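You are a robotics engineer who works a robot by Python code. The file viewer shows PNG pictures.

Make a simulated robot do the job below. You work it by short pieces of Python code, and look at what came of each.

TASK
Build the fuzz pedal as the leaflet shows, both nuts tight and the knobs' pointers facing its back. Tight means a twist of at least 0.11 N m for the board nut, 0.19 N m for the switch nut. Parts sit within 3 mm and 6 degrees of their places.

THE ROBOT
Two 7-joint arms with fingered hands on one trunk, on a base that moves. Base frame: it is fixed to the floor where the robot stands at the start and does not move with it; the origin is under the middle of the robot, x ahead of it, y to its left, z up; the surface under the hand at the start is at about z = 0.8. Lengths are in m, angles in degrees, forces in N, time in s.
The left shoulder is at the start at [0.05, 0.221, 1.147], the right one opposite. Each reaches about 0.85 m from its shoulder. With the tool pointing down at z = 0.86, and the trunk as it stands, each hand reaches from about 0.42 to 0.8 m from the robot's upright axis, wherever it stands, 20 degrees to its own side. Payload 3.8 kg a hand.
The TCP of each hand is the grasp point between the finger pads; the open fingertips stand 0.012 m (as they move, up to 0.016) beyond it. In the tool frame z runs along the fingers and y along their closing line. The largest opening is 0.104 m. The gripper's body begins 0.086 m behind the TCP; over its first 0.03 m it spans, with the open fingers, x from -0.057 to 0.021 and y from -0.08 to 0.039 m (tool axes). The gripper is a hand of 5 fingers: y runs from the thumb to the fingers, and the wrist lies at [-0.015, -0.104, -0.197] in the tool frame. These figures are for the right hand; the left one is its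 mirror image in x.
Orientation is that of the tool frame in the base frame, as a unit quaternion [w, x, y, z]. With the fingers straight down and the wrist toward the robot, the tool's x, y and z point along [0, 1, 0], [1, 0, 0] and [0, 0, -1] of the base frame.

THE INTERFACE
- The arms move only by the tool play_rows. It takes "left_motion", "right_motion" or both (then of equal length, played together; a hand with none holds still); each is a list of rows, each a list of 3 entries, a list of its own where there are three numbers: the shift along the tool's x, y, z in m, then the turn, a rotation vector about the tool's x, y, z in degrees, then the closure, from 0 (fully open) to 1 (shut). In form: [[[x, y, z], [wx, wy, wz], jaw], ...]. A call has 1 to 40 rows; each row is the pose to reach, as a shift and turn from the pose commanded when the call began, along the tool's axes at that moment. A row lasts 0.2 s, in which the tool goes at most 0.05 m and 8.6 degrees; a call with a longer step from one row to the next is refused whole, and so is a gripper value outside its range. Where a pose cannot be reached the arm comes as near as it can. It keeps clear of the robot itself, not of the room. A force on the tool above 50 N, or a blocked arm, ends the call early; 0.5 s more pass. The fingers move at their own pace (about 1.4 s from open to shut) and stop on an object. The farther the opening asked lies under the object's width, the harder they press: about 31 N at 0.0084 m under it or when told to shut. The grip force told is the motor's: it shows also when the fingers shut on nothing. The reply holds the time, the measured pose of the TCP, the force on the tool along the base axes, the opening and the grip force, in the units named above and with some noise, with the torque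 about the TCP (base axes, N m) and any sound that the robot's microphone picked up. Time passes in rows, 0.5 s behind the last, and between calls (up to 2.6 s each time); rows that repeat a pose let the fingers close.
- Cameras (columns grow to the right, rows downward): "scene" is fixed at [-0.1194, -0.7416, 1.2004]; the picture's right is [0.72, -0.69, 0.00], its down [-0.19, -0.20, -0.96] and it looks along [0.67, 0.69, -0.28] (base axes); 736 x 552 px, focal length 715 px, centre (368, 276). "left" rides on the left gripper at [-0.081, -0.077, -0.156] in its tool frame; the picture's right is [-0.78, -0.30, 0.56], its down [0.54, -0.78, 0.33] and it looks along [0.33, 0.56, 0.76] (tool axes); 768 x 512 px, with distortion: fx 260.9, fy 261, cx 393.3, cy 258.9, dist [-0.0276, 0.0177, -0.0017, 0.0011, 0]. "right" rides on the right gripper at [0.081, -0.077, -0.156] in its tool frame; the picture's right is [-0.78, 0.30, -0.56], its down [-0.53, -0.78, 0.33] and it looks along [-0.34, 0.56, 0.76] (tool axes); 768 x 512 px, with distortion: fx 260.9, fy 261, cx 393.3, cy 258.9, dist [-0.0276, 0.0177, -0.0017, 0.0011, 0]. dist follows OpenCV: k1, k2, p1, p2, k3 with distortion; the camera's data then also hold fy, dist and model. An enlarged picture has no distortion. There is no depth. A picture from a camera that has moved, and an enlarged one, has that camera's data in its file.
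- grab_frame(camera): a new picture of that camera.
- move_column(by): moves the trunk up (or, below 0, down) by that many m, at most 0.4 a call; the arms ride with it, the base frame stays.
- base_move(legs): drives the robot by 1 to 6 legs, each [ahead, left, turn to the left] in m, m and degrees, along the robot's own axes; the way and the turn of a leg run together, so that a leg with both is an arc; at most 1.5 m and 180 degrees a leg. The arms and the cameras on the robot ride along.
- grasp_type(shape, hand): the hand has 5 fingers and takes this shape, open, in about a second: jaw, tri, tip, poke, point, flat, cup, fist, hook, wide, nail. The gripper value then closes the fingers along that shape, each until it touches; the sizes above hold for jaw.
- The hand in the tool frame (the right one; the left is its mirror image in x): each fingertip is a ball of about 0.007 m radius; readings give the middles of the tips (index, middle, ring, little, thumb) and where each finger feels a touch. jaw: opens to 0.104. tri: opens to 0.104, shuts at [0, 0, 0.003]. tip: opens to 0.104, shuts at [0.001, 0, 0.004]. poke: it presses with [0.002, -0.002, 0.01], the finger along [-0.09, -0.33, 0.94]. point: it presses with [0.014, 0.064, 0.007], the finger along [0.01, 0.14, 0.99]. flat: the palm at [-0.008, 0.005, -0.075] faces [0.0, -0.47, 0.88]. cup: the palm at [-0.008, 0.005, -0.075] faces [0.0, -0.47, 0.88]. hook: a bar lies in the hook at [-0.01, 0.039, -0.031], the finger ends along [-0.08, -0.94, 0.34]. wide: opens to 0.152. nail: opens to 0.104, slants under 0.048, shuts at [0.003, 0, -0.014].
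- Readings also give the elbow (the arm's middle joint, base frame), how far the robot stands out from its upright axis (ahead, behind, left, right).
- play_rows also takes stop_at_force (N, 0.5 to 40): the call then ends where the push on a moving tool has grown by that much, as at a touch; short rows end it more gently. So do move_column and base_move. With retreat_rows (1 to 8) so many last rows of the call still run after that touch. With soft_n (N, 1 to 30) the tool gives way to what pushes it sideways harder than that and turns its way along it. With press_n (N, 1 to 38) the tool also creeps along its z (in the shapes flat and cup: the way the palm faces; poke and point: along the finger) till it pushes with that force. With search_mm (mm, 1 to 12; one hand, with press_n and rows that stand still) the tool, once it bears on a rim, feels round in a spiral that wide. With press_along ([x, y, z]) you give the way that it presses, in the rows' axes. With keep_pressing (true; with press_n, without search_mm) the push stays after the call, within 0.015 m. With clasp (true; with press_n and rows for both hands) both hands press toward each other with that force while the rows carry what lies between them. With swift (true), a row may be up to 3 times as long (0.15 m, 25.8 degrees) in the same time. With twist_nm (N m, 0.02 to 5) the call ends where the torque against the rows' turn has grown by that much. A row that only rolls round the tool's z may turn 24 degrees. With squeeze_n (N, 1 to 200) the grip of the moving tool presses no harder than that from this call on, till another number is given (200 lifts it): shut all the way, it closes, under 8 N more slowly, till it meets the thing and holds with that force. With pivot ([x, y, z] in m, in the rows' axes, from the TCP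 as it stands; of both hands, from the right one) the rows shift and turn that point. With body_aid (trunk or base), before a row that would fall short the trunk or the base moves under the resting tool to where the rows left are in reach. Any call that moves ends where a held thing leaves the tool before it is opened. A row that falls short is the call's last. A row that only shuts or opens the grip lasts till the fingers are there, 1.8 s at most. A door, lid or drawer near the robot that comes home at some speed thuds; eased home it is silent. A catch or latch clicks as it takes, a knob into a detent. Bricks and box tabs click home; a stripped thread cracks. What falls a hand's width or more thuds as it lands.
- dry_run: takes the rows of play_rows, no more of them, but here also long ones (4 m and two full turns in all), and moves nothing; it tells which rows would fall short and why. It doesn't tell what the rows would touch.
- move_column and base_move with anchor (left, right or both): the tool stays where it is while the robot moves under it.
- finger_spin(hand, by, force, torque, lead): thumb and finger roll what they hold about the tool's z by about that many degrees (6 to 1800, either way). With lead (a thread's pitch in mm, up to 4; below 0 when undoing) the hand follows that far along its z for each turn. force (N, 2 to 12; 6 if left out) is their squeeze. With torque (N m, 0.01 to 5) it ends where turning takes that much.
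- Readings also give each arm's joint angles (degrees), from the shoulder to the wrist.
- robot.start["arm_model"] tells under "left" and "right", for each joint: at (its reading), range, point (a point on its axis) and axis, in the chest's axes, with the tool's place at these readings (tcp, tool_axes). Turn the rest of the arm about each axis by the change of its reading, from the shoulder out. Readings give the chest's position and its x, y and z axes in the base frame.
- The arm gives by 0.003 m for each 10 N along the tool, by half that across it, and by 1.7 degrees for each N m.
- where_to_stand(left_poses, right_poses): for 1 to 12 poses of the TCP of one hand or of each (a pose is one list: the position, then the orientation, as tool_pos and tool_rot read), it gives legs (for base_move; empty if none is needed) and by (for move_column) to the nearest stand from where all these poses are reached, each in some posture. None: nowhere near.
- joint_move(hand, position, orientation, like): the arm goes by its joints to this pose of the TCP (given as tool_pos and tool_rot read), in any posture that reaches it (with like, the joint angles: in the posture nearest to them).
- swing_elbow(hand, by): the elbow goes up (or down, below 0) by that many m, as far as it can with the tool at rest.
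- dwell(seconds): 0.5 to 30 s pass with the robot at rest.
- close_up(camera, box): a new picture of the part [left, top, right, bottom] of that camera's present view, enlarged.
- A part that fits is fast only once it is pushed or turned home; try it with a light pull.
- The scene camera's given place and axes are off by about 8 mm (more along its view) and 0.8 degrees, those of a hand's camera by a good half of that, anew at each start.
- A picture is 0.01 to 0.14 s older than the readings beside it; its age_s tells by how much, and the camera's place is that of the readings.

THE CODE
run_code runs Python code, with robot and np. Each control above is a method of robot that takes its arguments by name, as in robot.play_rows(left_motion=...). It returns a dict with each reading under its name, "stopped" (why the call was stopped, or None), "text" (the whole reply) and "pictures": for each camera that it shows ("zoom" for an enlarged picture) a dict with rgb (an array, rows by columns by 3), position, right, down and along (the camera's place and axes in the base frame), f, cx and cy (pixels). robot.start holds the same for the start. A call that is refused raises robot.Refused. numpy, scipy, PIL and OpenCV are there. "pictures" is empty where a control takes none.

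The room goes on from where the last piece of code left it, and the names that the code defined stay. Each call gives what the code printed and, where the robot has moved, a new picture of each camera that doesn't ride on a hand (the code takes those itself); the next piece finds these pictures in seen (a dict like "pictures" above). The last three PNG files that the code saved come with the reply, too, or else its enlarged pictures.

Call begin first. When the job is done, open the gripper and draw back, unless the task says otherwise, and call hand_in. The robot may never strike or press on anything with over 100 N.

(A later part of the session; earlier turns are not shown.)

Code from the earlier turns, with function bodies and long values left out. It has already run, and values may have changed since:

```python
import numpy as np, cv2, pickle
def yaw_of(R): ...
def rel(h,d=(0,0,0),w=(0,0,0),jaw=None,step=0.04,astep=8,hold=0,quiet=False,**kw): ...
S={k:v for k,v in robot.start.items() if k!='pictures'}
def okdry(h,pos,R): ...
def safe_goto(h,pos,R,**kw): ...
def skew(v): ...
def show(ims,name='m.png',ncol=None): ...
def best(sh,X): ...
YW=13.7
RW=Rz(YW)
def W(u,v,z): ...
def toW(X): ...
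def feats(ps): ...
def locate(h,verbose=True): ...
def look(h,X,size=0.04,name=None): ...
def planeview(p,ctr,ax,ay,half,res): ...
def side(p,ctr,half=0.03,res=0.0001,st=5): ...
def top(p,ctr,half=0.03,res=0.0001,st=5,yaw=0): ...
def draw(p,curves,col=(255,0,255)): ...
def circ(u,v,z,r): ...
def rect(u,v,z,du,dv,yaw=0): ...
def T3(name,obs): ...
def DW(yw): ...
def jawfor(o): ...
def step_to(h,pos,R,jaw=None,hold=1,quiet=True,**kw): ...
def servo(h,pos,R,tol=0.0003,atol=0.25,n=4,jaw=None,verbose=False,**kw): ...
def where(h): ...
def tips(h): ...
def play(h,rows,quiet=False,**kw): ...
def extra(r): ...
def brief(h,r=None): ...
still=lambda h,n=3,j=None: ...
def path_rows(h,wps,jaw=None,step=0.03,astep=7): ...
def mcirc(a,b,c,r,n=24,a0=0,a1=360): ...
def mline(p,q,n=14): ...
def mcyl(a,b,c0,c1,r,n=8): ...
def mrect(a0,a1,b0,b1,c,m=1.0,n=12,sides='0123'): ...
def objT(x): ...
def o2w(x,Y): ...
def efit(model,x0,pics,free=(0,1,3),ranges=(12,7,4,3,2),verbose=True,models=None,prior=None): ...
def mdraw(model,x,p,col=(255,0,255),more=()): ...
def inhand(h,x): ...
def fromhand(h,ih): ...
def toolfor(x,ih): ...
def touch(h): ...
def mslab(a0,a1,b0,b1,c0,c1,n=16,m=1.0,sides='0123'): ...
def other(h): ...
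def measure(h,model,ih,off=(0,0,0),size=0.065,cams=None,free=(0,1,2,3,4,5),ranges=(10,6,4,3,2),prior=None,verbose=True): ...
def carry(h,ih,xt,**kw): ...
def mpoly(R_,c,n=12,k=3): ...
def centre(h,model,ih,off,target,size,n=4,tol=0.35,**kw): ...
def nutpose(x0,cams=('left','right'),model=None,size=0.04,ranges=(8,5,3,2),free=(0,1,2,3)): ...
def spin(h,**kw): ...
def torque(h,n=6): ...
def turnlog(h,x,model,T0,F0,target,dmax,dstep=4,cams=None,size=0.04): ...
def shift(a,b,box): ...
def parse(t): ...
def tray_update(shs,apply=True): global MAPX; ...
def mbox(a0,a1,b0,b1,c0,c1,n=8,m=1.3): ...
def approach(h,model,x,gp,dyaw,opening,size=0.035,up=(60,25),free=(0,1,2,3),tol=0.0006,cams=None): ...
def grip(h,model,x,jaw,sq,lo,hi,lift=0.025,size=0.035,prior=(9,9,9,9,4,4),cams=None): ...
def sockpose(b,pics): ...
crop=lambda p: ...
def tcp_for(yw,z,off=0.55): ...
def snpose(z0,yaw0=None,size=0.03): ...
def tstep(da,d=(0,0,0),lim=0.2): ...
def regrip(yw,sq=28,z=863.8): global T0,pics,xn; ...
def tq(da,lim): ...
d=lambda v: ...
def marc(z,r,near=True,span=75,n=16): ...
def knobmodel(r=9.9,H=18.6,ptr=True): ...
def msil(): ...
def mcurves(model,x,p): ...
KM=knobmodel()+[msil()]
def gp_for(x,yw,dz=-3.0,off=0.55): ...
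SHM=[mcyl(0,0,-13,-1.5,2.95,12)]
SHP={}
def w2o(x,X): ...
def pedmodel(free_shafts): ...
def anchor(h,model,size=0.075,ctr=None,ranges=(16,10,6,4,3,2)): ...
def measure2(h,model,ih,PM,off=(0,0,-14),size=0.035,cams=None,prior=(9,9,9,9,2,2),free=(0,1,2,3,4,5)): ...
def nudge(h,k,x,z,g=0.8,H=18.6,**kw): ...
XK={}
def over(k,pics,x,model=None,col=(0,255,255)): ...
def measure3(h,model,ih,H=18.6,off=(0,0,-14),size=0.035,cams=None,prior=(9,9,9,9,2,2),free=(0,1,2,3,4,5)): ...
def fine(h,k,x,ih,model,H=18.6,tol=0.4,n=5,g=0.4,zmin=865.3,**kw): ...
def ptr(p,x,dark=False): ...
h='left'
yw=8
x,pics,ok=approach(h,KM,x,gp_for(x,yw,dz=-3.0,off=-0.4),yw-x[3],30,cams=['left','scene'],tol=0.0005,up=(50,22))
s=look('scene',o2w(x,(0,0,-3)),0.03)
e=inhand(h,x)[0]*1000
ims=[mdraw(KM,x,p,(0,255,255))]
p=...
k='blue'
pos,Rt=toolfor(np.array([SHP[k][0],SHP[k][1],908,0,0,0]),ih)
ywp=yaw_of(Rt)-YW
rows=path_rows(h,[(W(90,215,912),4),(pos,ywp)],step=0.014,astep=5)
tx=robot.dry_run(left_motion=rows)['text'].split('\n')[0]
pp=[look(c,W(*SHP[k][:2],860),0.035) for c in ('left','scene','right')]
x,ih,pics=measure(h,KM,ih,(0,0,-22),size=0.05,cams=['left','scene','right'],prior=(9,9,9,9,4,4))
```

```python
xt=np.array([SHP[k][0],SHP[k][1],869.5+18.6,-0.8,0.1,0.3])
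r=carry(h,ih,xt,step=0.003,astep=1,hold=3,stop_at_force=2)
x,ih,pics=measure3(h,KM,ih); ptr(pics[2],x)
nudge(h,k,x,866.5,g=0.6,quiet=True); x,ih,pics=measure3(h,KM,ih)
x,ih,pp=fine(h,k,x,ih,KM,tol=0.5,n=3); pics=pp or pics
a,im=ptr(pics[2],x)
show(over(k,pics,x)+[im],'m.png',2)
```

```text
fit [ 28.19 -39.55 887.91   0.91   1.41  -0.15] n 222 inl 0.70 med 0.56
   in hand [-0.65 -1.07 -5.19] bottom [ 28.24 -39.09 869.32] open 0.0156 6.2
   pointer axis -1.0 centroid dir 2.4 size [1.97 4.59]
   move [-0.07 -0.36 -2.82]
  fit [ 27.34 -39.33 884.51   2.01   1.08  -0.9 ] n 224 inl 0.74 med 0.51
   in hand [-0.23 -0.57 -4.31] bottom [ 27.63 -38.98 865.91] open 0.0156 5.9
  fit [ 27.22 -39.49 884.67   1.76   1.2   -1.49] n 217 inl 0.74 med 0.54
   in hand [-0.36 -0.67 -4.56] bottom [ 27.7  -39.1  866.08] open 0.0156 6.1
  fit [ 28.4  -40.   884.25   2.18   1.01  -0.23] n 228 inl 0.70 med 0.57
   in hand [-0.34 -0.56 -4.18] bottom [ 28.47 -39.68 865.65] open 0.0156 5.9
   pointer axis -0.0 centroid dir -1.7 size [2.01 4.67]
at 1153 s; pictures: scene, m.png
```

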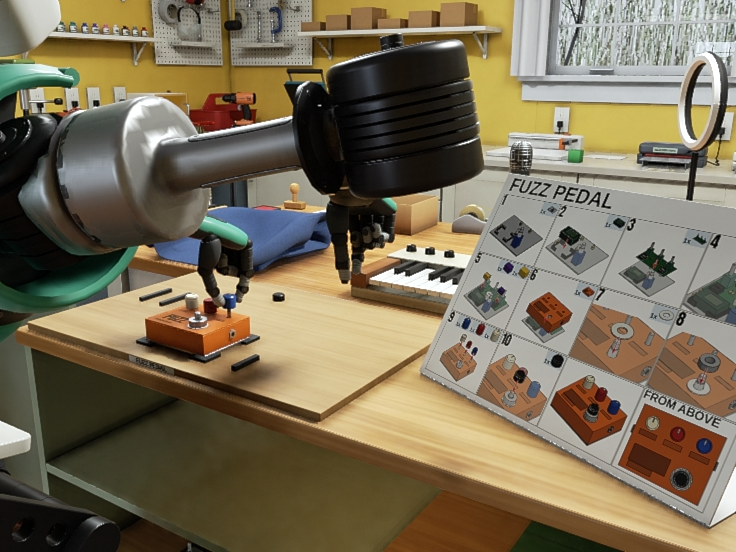

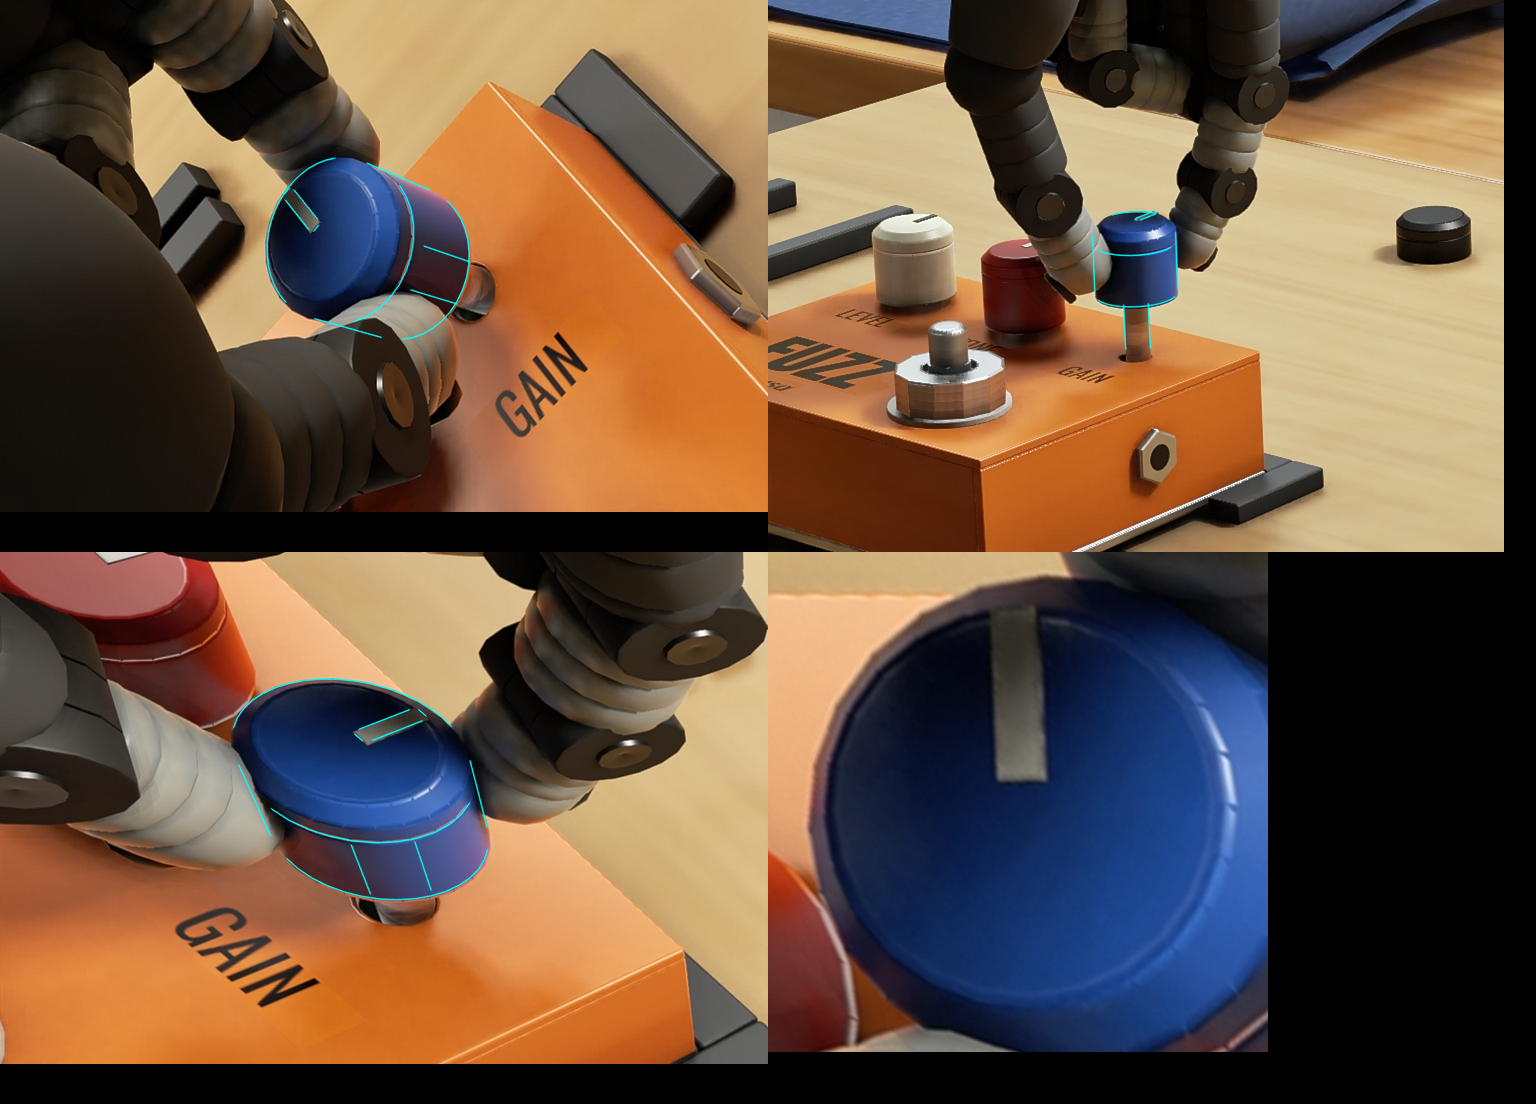

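```python
r=nudge(h,k,x,860.5,g=0.2)
if not r['stopped']: r=rel(h,[0,0,-0.003],[0,0,-2.0],step=0.001,hold=2,stop_at_force=2.5)
x,ih,pics=measure3(h,KM,ih); a,im=ptr(pics[2],x); a,im0=ptr(pics[0],x)
show([mdraw(KM,x,p,(0,255,255)) for p in pics[1:]]+[im0,im],'m.png',2)
```

```text
move [-0.07 -0.   -5.15]
l t 1154.7 readW [ 29.1 -40.1 875.5] yawW -18.4 F [-0.9 -0.1  0.2] T [0.02, 0.02, -0.02] open 0.0157 grip 5.9
l t 1155.9 readW [ 29.6 -41.  872. ] yawW -20.0 F [ 0.1  0.9 -0.2] T [0.02, -0.04, 0.03] open 0.0173 grip 6.2
  fit [ 28.71 -40.66 877.42   0.57   3.52   1.49] n 223 inl 0.74 med 0.53
   in hand [-0.86 -0.79 -5.09] bottom [ 28.22 -39.52 858.86] open 0.0173 6.2
   pointer axis -2.0 centroid dir -2.7 size [1.97 4.23]
   pointer axis -1.6 centroid dir 0.3 size [1.9  4.12]
at 1156 s; pictures: scene, m.png
```

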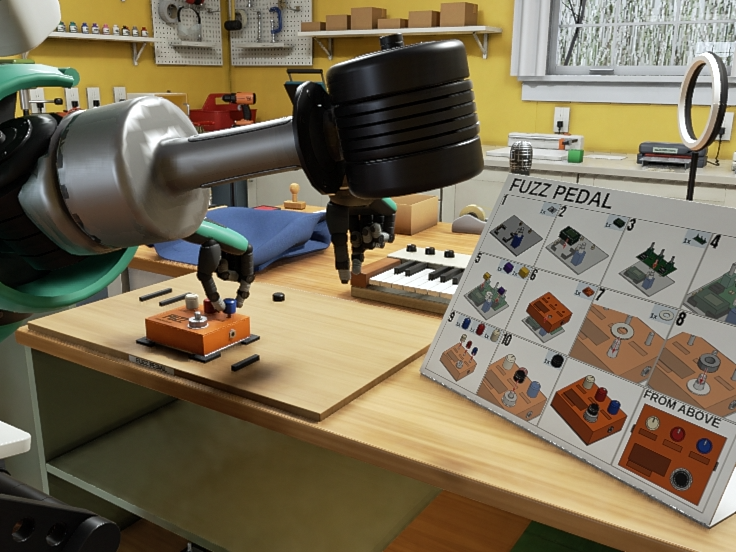

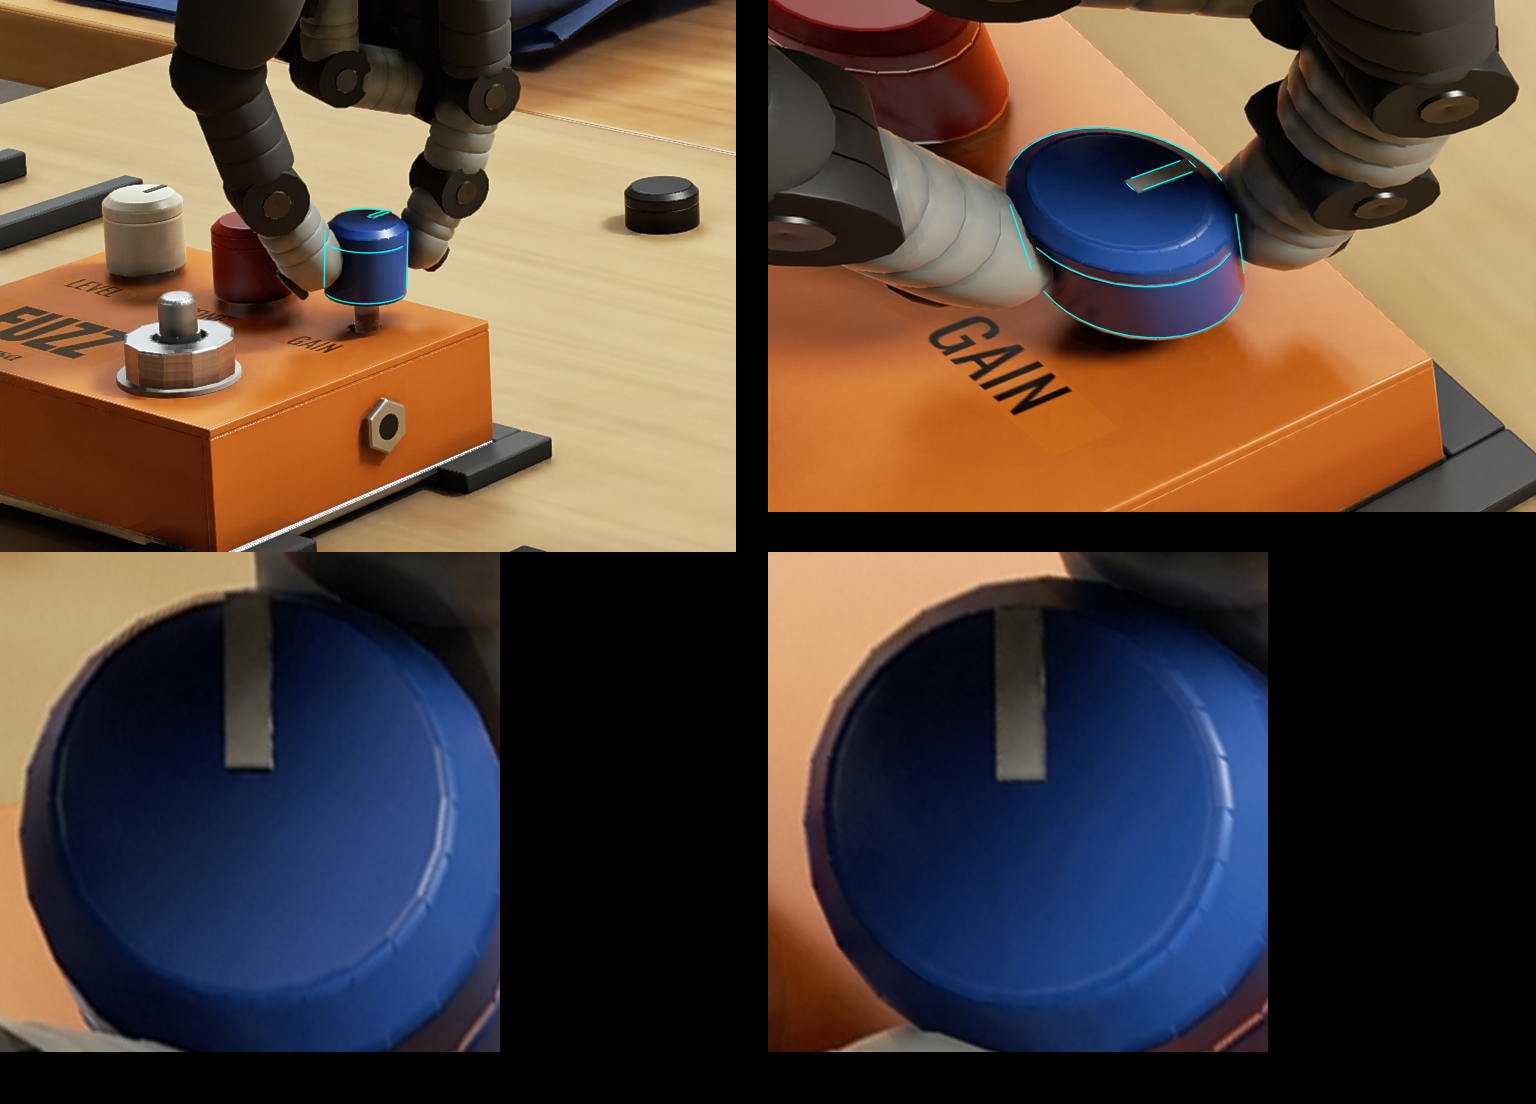

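```python
r=rel(h,RW@np.array([-0.3,0.6,-3])/1000,step=0.001,hold=2,stop_at_force=3)
x,ih,pics=measure3(h,KM,ih)
dz=851.2-toW(o2w(x,(0,0,-18.6)))[2]; e=np.clip((SHP[k][:2]-x[:2])*0.3,-0.4,0.4)
r=rel(h,RW@np.r_[e,dz]/1000,step=0.0008,hold=3,stop_at_force=4); touch(h); print(torque(h,2))
x,ih,pics=measure3(h,KM,ih); a,im=ptr(pics[2],x)
show([mdraw(KM,x,p,(0,255,255)) for p in pics]+[im],'m.png',2)
```

```text
l t 1157.3 readW [ 28.5 -39.6 869.1] yawW -20.0 F [0.9 0.3 0.5] T [-0.04, -0.03, 0.01] open 0.0171 grip 6.5
  fit [ 28.48 -40.3  874.82  -4.13   1.     2.34] n 198 inl 0.71 med 0.47
   in hand [-0.35 -0.75 -6.  ] bottom [ 27.72 -39.98 856.24] open 0.0171 6.5
l t 1159.5 readW [ 27.7 -40.9 864.8] yawW -20.0 F [0.6 1.1 1.4] T [0.05, -0.08, -0.02] open 0.017 grip 6.0
  touch [[0.0001, 0.0093, 0.0039], None, None, None, [0.0, -0.0097, 0.0008]]
(array([-0.0289, -0.0341,  0.015 ]), array([1.0289, 0.5263, 1.67  ]))
  fit [ 28.45 -39.88 870.27   0.37   0.83   1.92] n 235 inl 0.80 med 0.44
   in hand [-0.09 -0.27 -5.43] bottom [ 27.82 -39.61 851.68] open 0.0158 6.0
   pointer axis 5.6 centroid dir 1.3 size [2.39 8.38]
at 1161 s; pictures: scene, m.png
```

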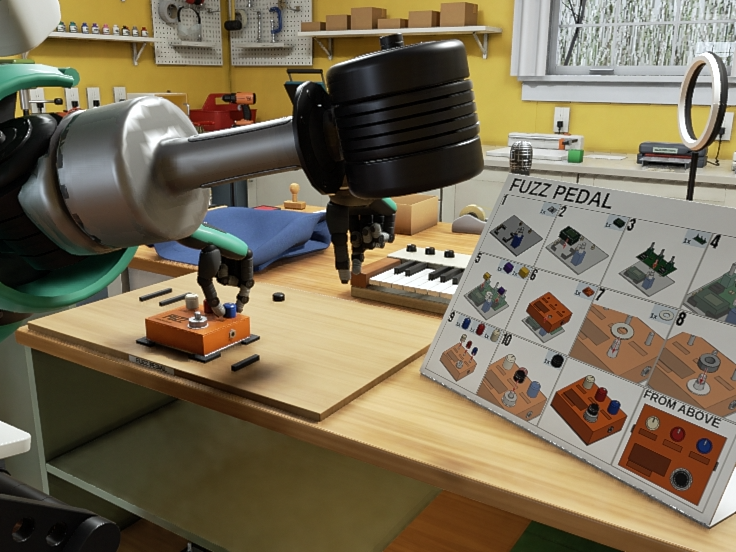

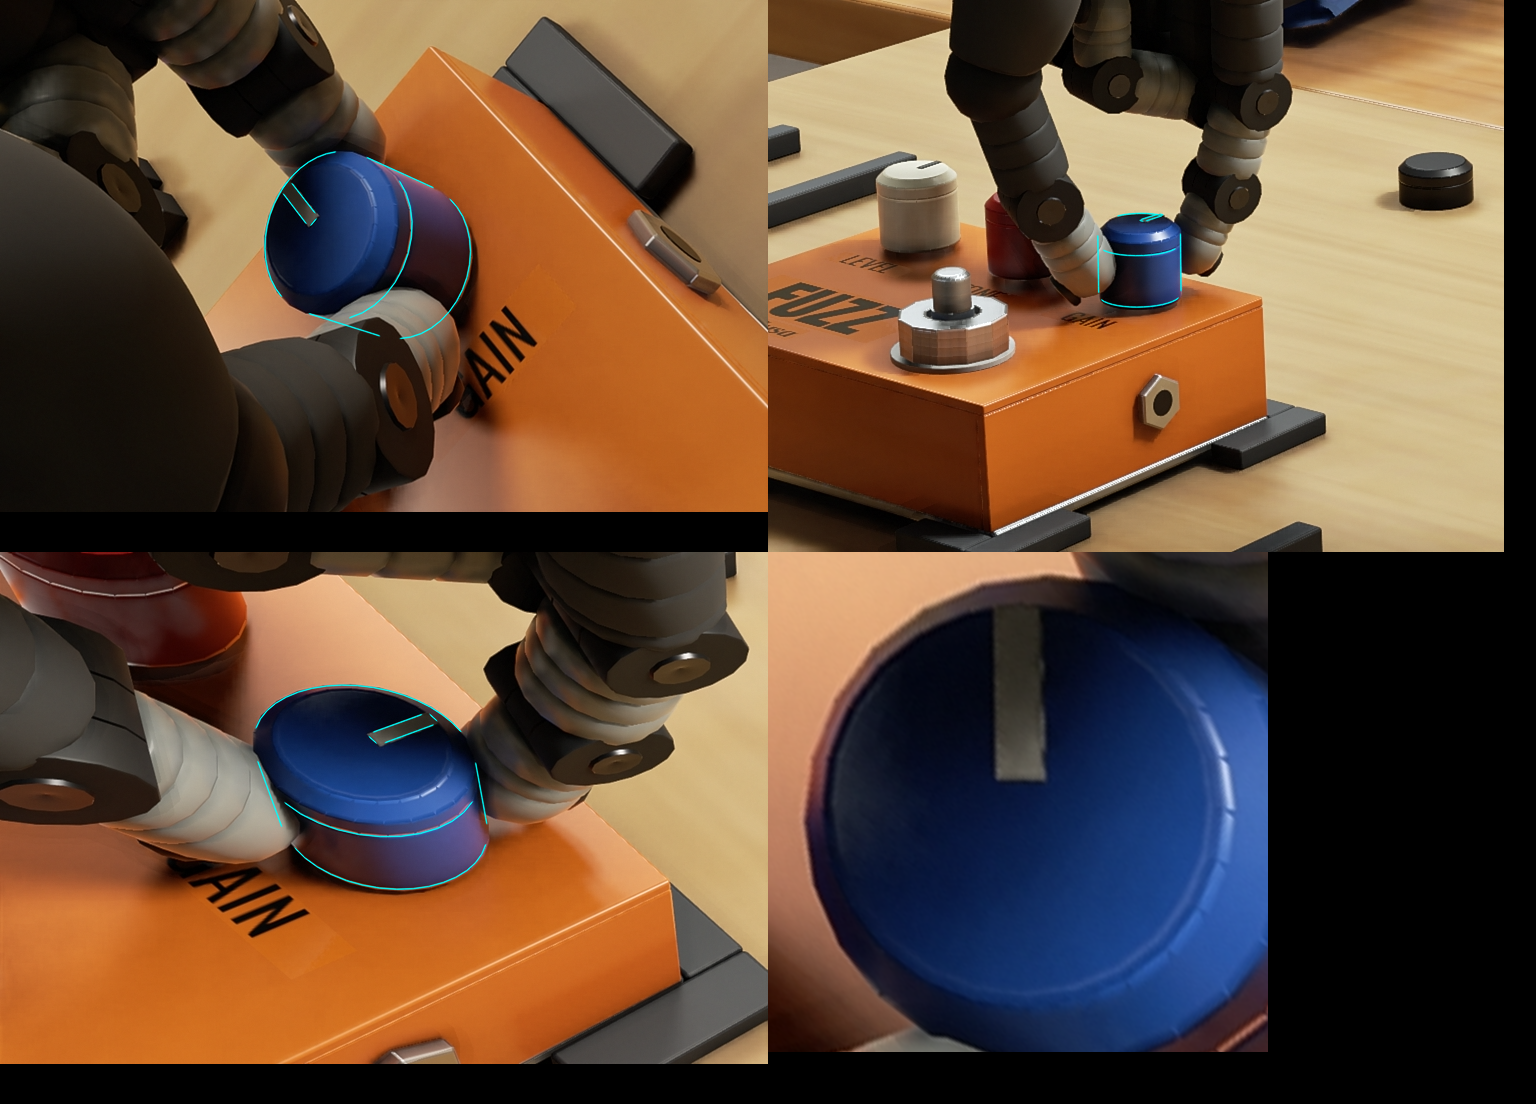

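```python
r=rel(h,RW@np.array([0,0.1,-1.3])/1000,step=0.0004,hold=3,stop_at_force=5); touch(h); print(torque(h,2))
x,ih,pics=measure3(h,KM,ih); a,im=ptr(pics[2],x)
show([mdraw(KM,x,p,(0,255,255)) for p in pics]+[im],'m.png',2)
```

```text
l t 1162.1 readW [ 27.5 -40.9 864.8] yawW -20.1 F [1.2 0.3 4.4] T [-0.03, -0.02, 0.03] open 0.016 grip 6.0
   > heard: snap
  touch [[0.0, 0.0088, 0.0043], None, None, None, [0.0001, -0.0086, 0.001]]
(array([-0.0049,  0.0012,  0.005 ]), array([0.918 , 0.6202, 4.56  ]))
  fit [ 28.22 -39.48 870.71   0.17  -0.93   1.09] n 234 inl 0.73 med 0.51
   in hand [ 0.12 -0.25 -5.99] bottom [ 27.87 -39.79 852.12] open 0.0152 6.0
   pointer axis 4.8 centroid dir 2.0 size [2.33 8.28]
at 1163 s; pictures: scene, m.png
```

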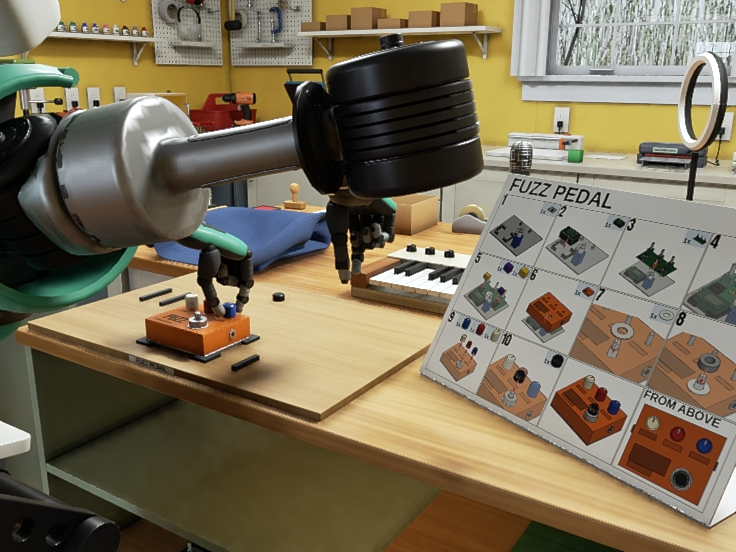

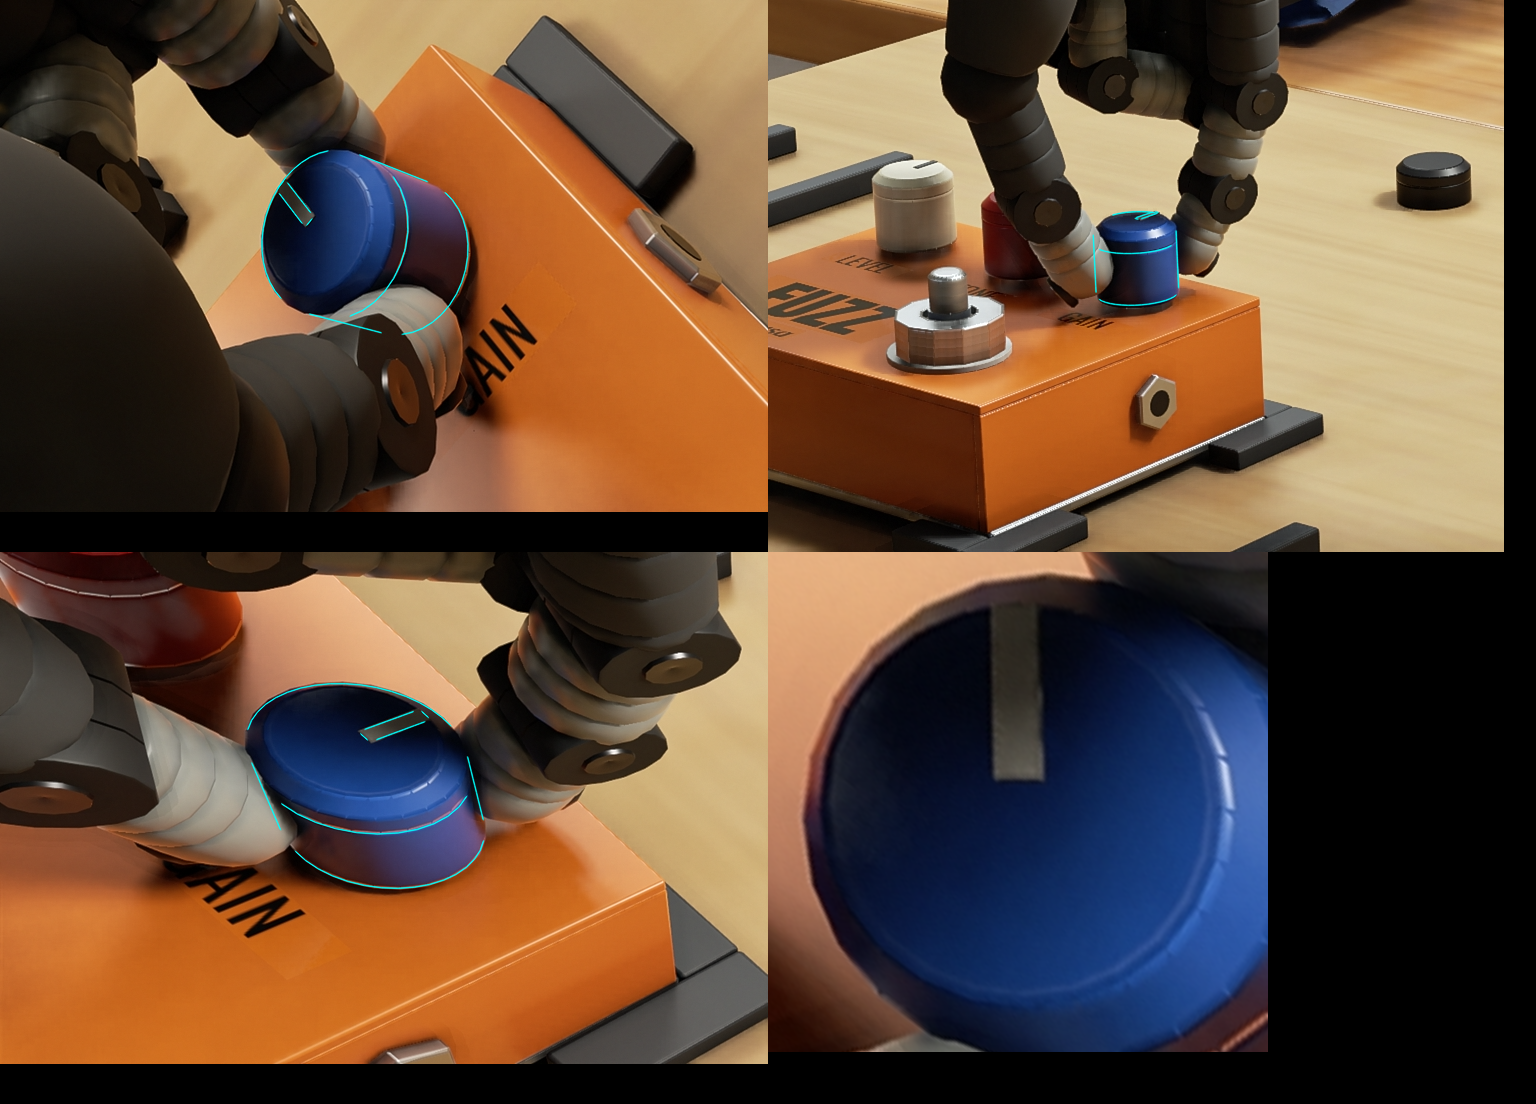

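```python
r=rel(h,[0,0,0.0015],step=0.0005,hold=1,quiet=True)
r=rel(h,[0,0,0.0],jaw=jawfor(26),hold=3); touch(h)
rel(h,[0,0,0.055],step=0.006,hold=2,stop_at_force=4)
locate('right',verbose=False); locate(h,verbose=False)
x=np.array([28.1,-39.6,870.7,0.5,0,0]); pics=[look(c,o2w(x,(0,0,-8)),0.035) for c in ('left','scene','right')]
XK['blue']=x=efit(KM,x,pics,free=(0,1,2,3),ranges=(6,4,3,2)); a,im=ptr(pics[0],x); a2,im2=ptr(pics[2],x)
ims=[mdraw(KM,x,p,(0,255,255)) for p in pics[:2]]
r=safe_goto(h,W(224,32,880),DW(-25),jaw=jawfor(32),hold=2)
locate(h); X=W(224,32,820); pics=[look(h,X,0.03),look('scene',X,0.03)]
show(ims+[pics[0]['rgb'],pics[1]['rgb'],top(pics[0],W(224,32,824.5),0.02,0.00008,st=2),side(pics[1],W(224,32,818.7),0.02,0.00008,st=2)],'m.png',2)
```

```text
l t 1166.3 readW [ 27.6 -40.3 863.8] yawW -20.1 F [0.1 0.1 0.9] T [0.01, -0.01, 0.01] open 0.0255 grip 0.0
  touch None
l t 1169.1 readW [ 28.6 -39.4 919. ] yawW -20.1 F [-0.1  0.4  0.1] T [0.01, 0.03, -0.01] open 0.0227 grip 0.1
  fit [ 28.1  -39.72 870.82  -0.5    0.     0.  ] n 267 inl 0.82 med 0.45
   pointer axis 0.2 centroid dir -0.8 size [1.9  7.04]
   pointer axis 0.4 centroid dir -0.1 size [1.92 6.97]
l t 1171.1 readW [222.4  32.9 881.3] yawW -25.1 F [ 0.7  0.2 -0.2] T [0.01, 0.0, -0.02] open 0.0304 grip 0.1
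  pnp 163 near 27 of 294 rot [-0.01 -0.    0.  ] shift [-0.16  0.96  0.17] sd [0.2 0.3 0.4]
  tool W [223.04  31.96 881.07] yawW -24.97 tilt [0.11 0.39]  reading W [222.4  32.9 881.3]
at 1171 s; pictures: scene, m.png
```

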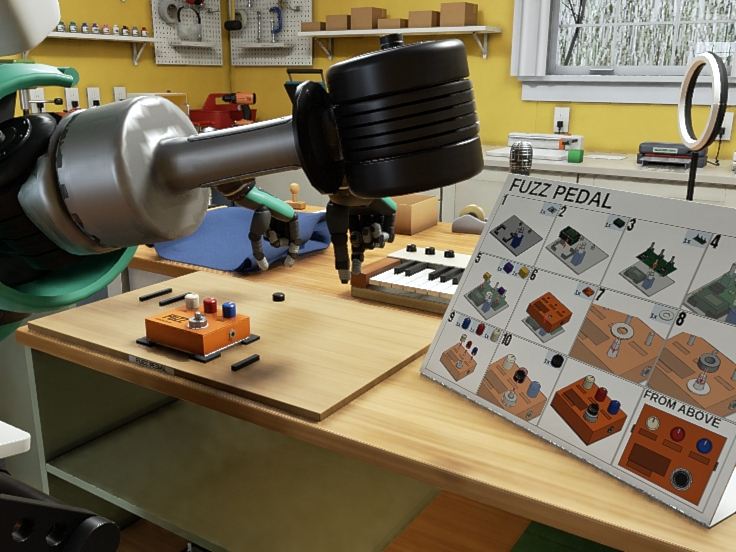

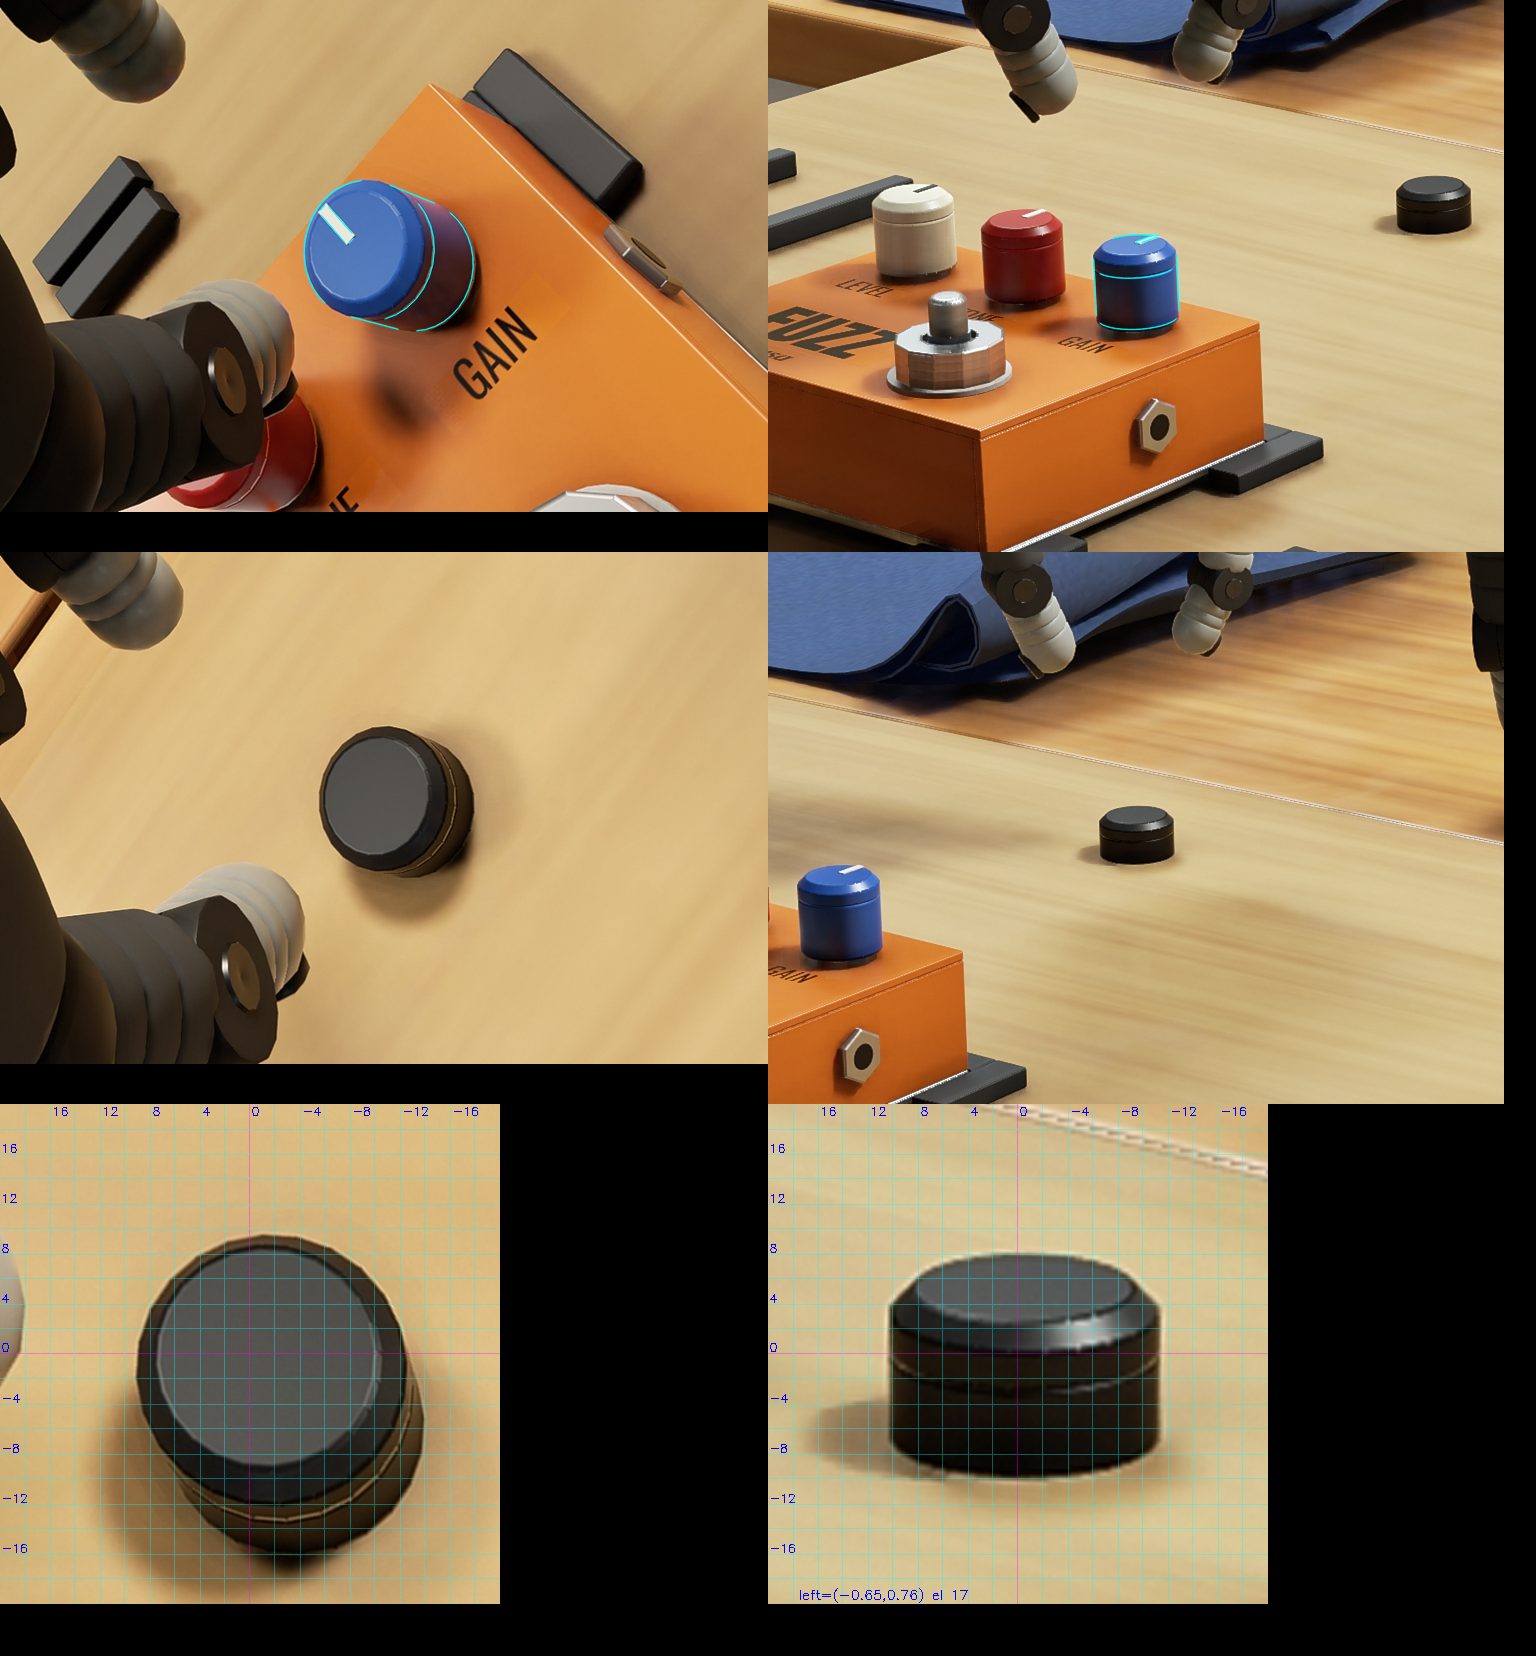

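```python
HC=11.7
CM=[mcyl(0,0,-HC+0.8,-2.6,10.8,8),marc(-HC+0.2,10.7,True,75,20),marc(-5.2,10.8,True,55,10),('sil',(10.75,8.8,2.0)),marc(0,8.8,True,80,14)]
x=efit(CM,[223.8,30.5,824.4,0,0,0],pics,free=(0,1,2),ranges=(6,4,3,2))
yw=-30
x,pics,ok=approach(h,CM,x,gp_for(x,yw,dz=3.0,off=-0.4),yw,30,free=(0,1,2),cams=['left','scene'],tol=0.0005,up=(45,20)); print(ok)
print('in hand',inhand(h,x)[0]*1000)
s=look('scene',o2w(x,(0,0,-3)),0.03)
show([mdraw(CM,x,pics[0],(0,255,255)),mdraw(CM,x,s,(0,255,255))],'m.png',2)
```

```text
fit [223.81  30.76 824.14   0.     0.     0.  ] n 147 inl 0.67 med 0.78
  fit [224.19  30.92 824.07   0.     0.     0.  ] n 142 inl 0.64 med 0.76
l W [225.15  29.61 826.  ] yawW -29.75 tilt [0.12 0.14] read [224.   29.1 826.1] F [-0.7 -0.2  0.6] open 0.0328 grip 0.1
  fit [223.84  30.62 824.07   0.     0.     0.  ] n 75 inl 0.67 med 0.71
  index [244.7  19.1 822.5] middle [226.   39.3 873.2] thumb [205.6  40.4 823.3] mid [225.2  29.8 822.9] {}
True
in hand [ 0.2171 -1.638   1.9303]
at 1176 s; pictures: scene, m.png
```

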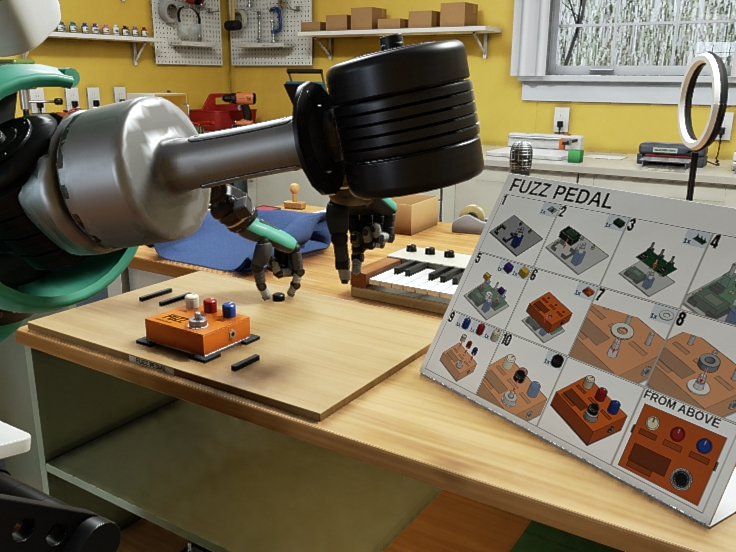

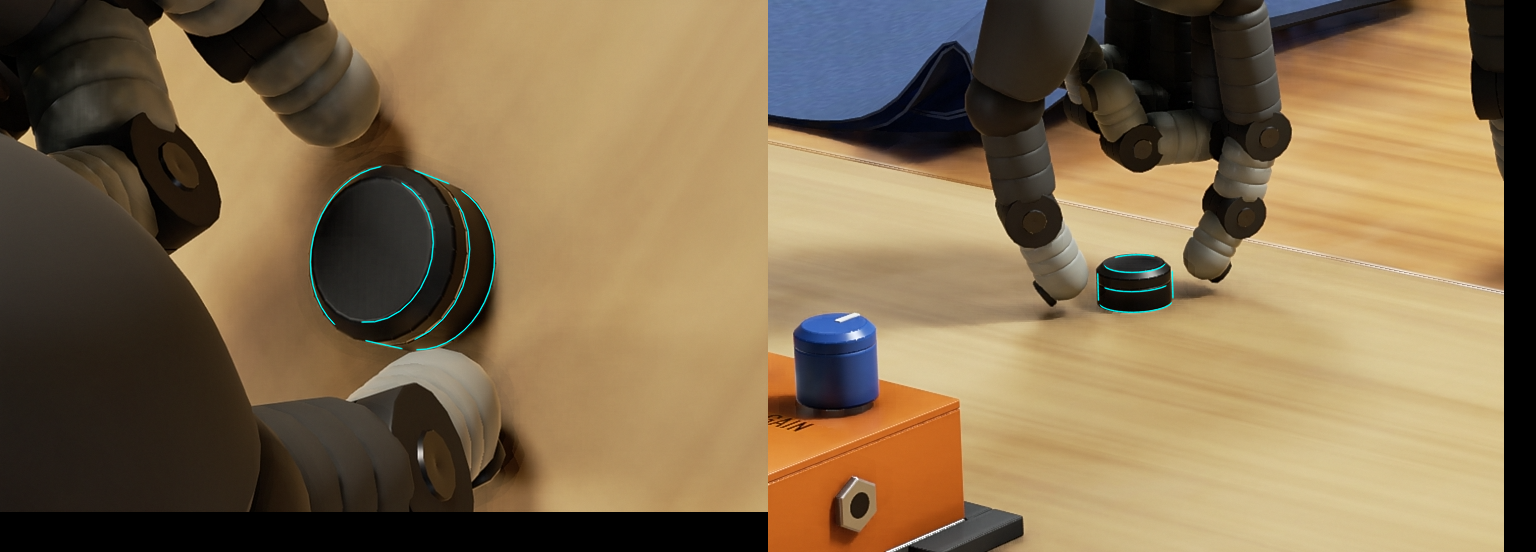

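```python
r=rel(h,RW@np.array([-0.4,0.7,-0.2])/1000,jaw=jawfor(27),hold=3,quiet=True)
r=rel(h,[0,0,-0.0035],step=0.0005,hold=2,stop_at_force=2.0); locate(h,verbose=False); where(h); tips(h)
pics=[look(h,o2w(x,(0,0,-3)),0.035),look('scene',o2w(x,(0,0,-3)),0.03)]
x=efit(CM,x,pics[:1],free=(0,1),ranges=(8,4,3,2)); print('in hand',inhand(h,x)[0]*1000)
show([mdraw(CM,x,p,(0,255,255)) for p in pics],'m.png',2)
```

```text
l t 1179.5 readW [224.2  31.9 823.6] yawW -29.8 F [ 0.9 -0.2  0.4] T [-0.01, -0.02, 0.0] open 0.0291 grip 0.1
   > stopped in row 6 (left hand): the force on the tool changed by as much as was asked; the commanded pose now lies on the row's line, as far along as the tool got
l W [223.91  31.25 824.09] yawW -29.74 tilt [0.12 0.11] read [224.2  31.9 823.6] F [ 0.9 -0.2  0.4] open 0.0291 grip 0.1
  index [242.  20. 821.] middle [224.8  40.5 870.6] thumb [204.6  42.3 820.9] mid [223.3  31.1 820.9] {}
  fit [223.59  30.79 824.07   0.     0.     0.  ] n 74 inl 0.59 med 0.78
in hand [-0.5611 -0.0526  0.0174]
at 1180 s; pictures: scene, m.png
```

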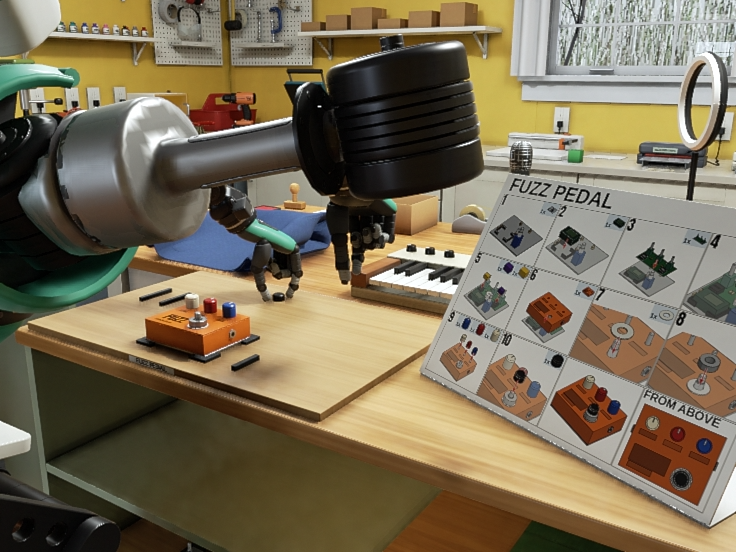

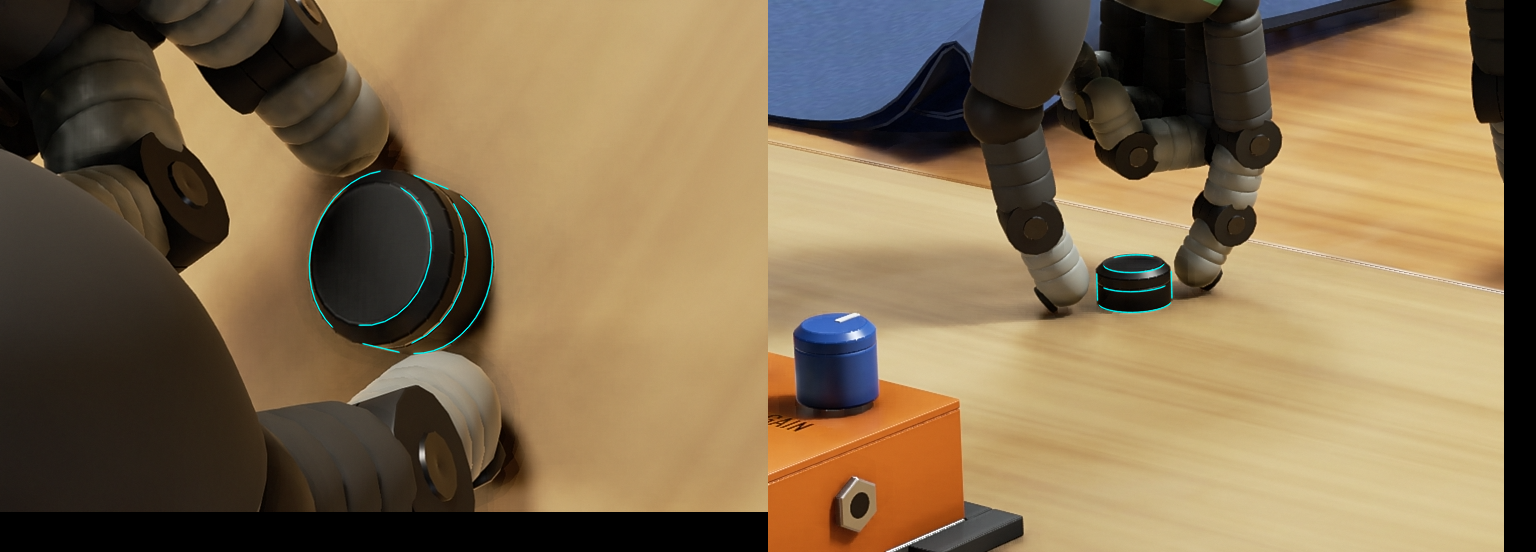

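```python
r=rel(h,jaw=jawfor(14),hold=3,squeeze_n=5.5); locate(h,verbose=False); tips(h)
p=look(h,o2w(x,(0,0,-3)),0.035); x=efit(CM,x,[p],free=(0,1),ranges=(12,6,4,3,2)); ih=inhand(h,x); print(ih[0]*1000)
if 15<S[h+'_opening']*1000<24 and S[h+'_gripper_force']>4:
    r=rel(h,[0,0,0.008],step=0.002,hold=4); touch(h)
    x,ih,pics=measure(h,CM,ih,(0,0,-6),size=0.03,cams=['left','scene'],free=(0,1,2,4,5),prior=(9,9,9,9,4,4)); print(ih[0]*1000)
show([mdraw(CM,x,p,(0,255,255)) for p in pics],'m.png',2)
```

```text
l t 1181.3 readW [224.3  32.  823.6] yawW -29.8 F [ 0.1 -0.1  0.2] T [-0.04, 0.01, 0.0] open 0.0212 grip 5.4
  index [236.7  23.1 819.4] middle [225.2  40.  880.5] thumb [208.9  40.6 822.2] mid [222.8  31.8 820.8] {'left_touch': [[-0.0004, 0.0103, 0.0051], None, None, None, [-0.0007, -0.0115, 0.0025]]}
  fit [222.34  31.4  824.07   0.     0.     0.  ] n 59 inl 0.63 med 0.60
[-0.7622 -1.3966  0.0272]
l t 1183.0 readW [223.1  30.7 832. ] yawW -29.8 F [ 0.   0.  -0.2] T [-0.02, 0.03, -0.01] open 0.019 grip 5.4
  touch [[-0.0014, 0.0096, 0.0037], None, None, None, [0.0, -0.012, 0.0026]]
  fit [223.01  30.79 832.22   0.03  -2.05  -0.67] n 120 inl 0.72 med 0.44
[-0.6644 -1.6654  0.0679]
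at 1183 s; pictures: scene, m.png
```

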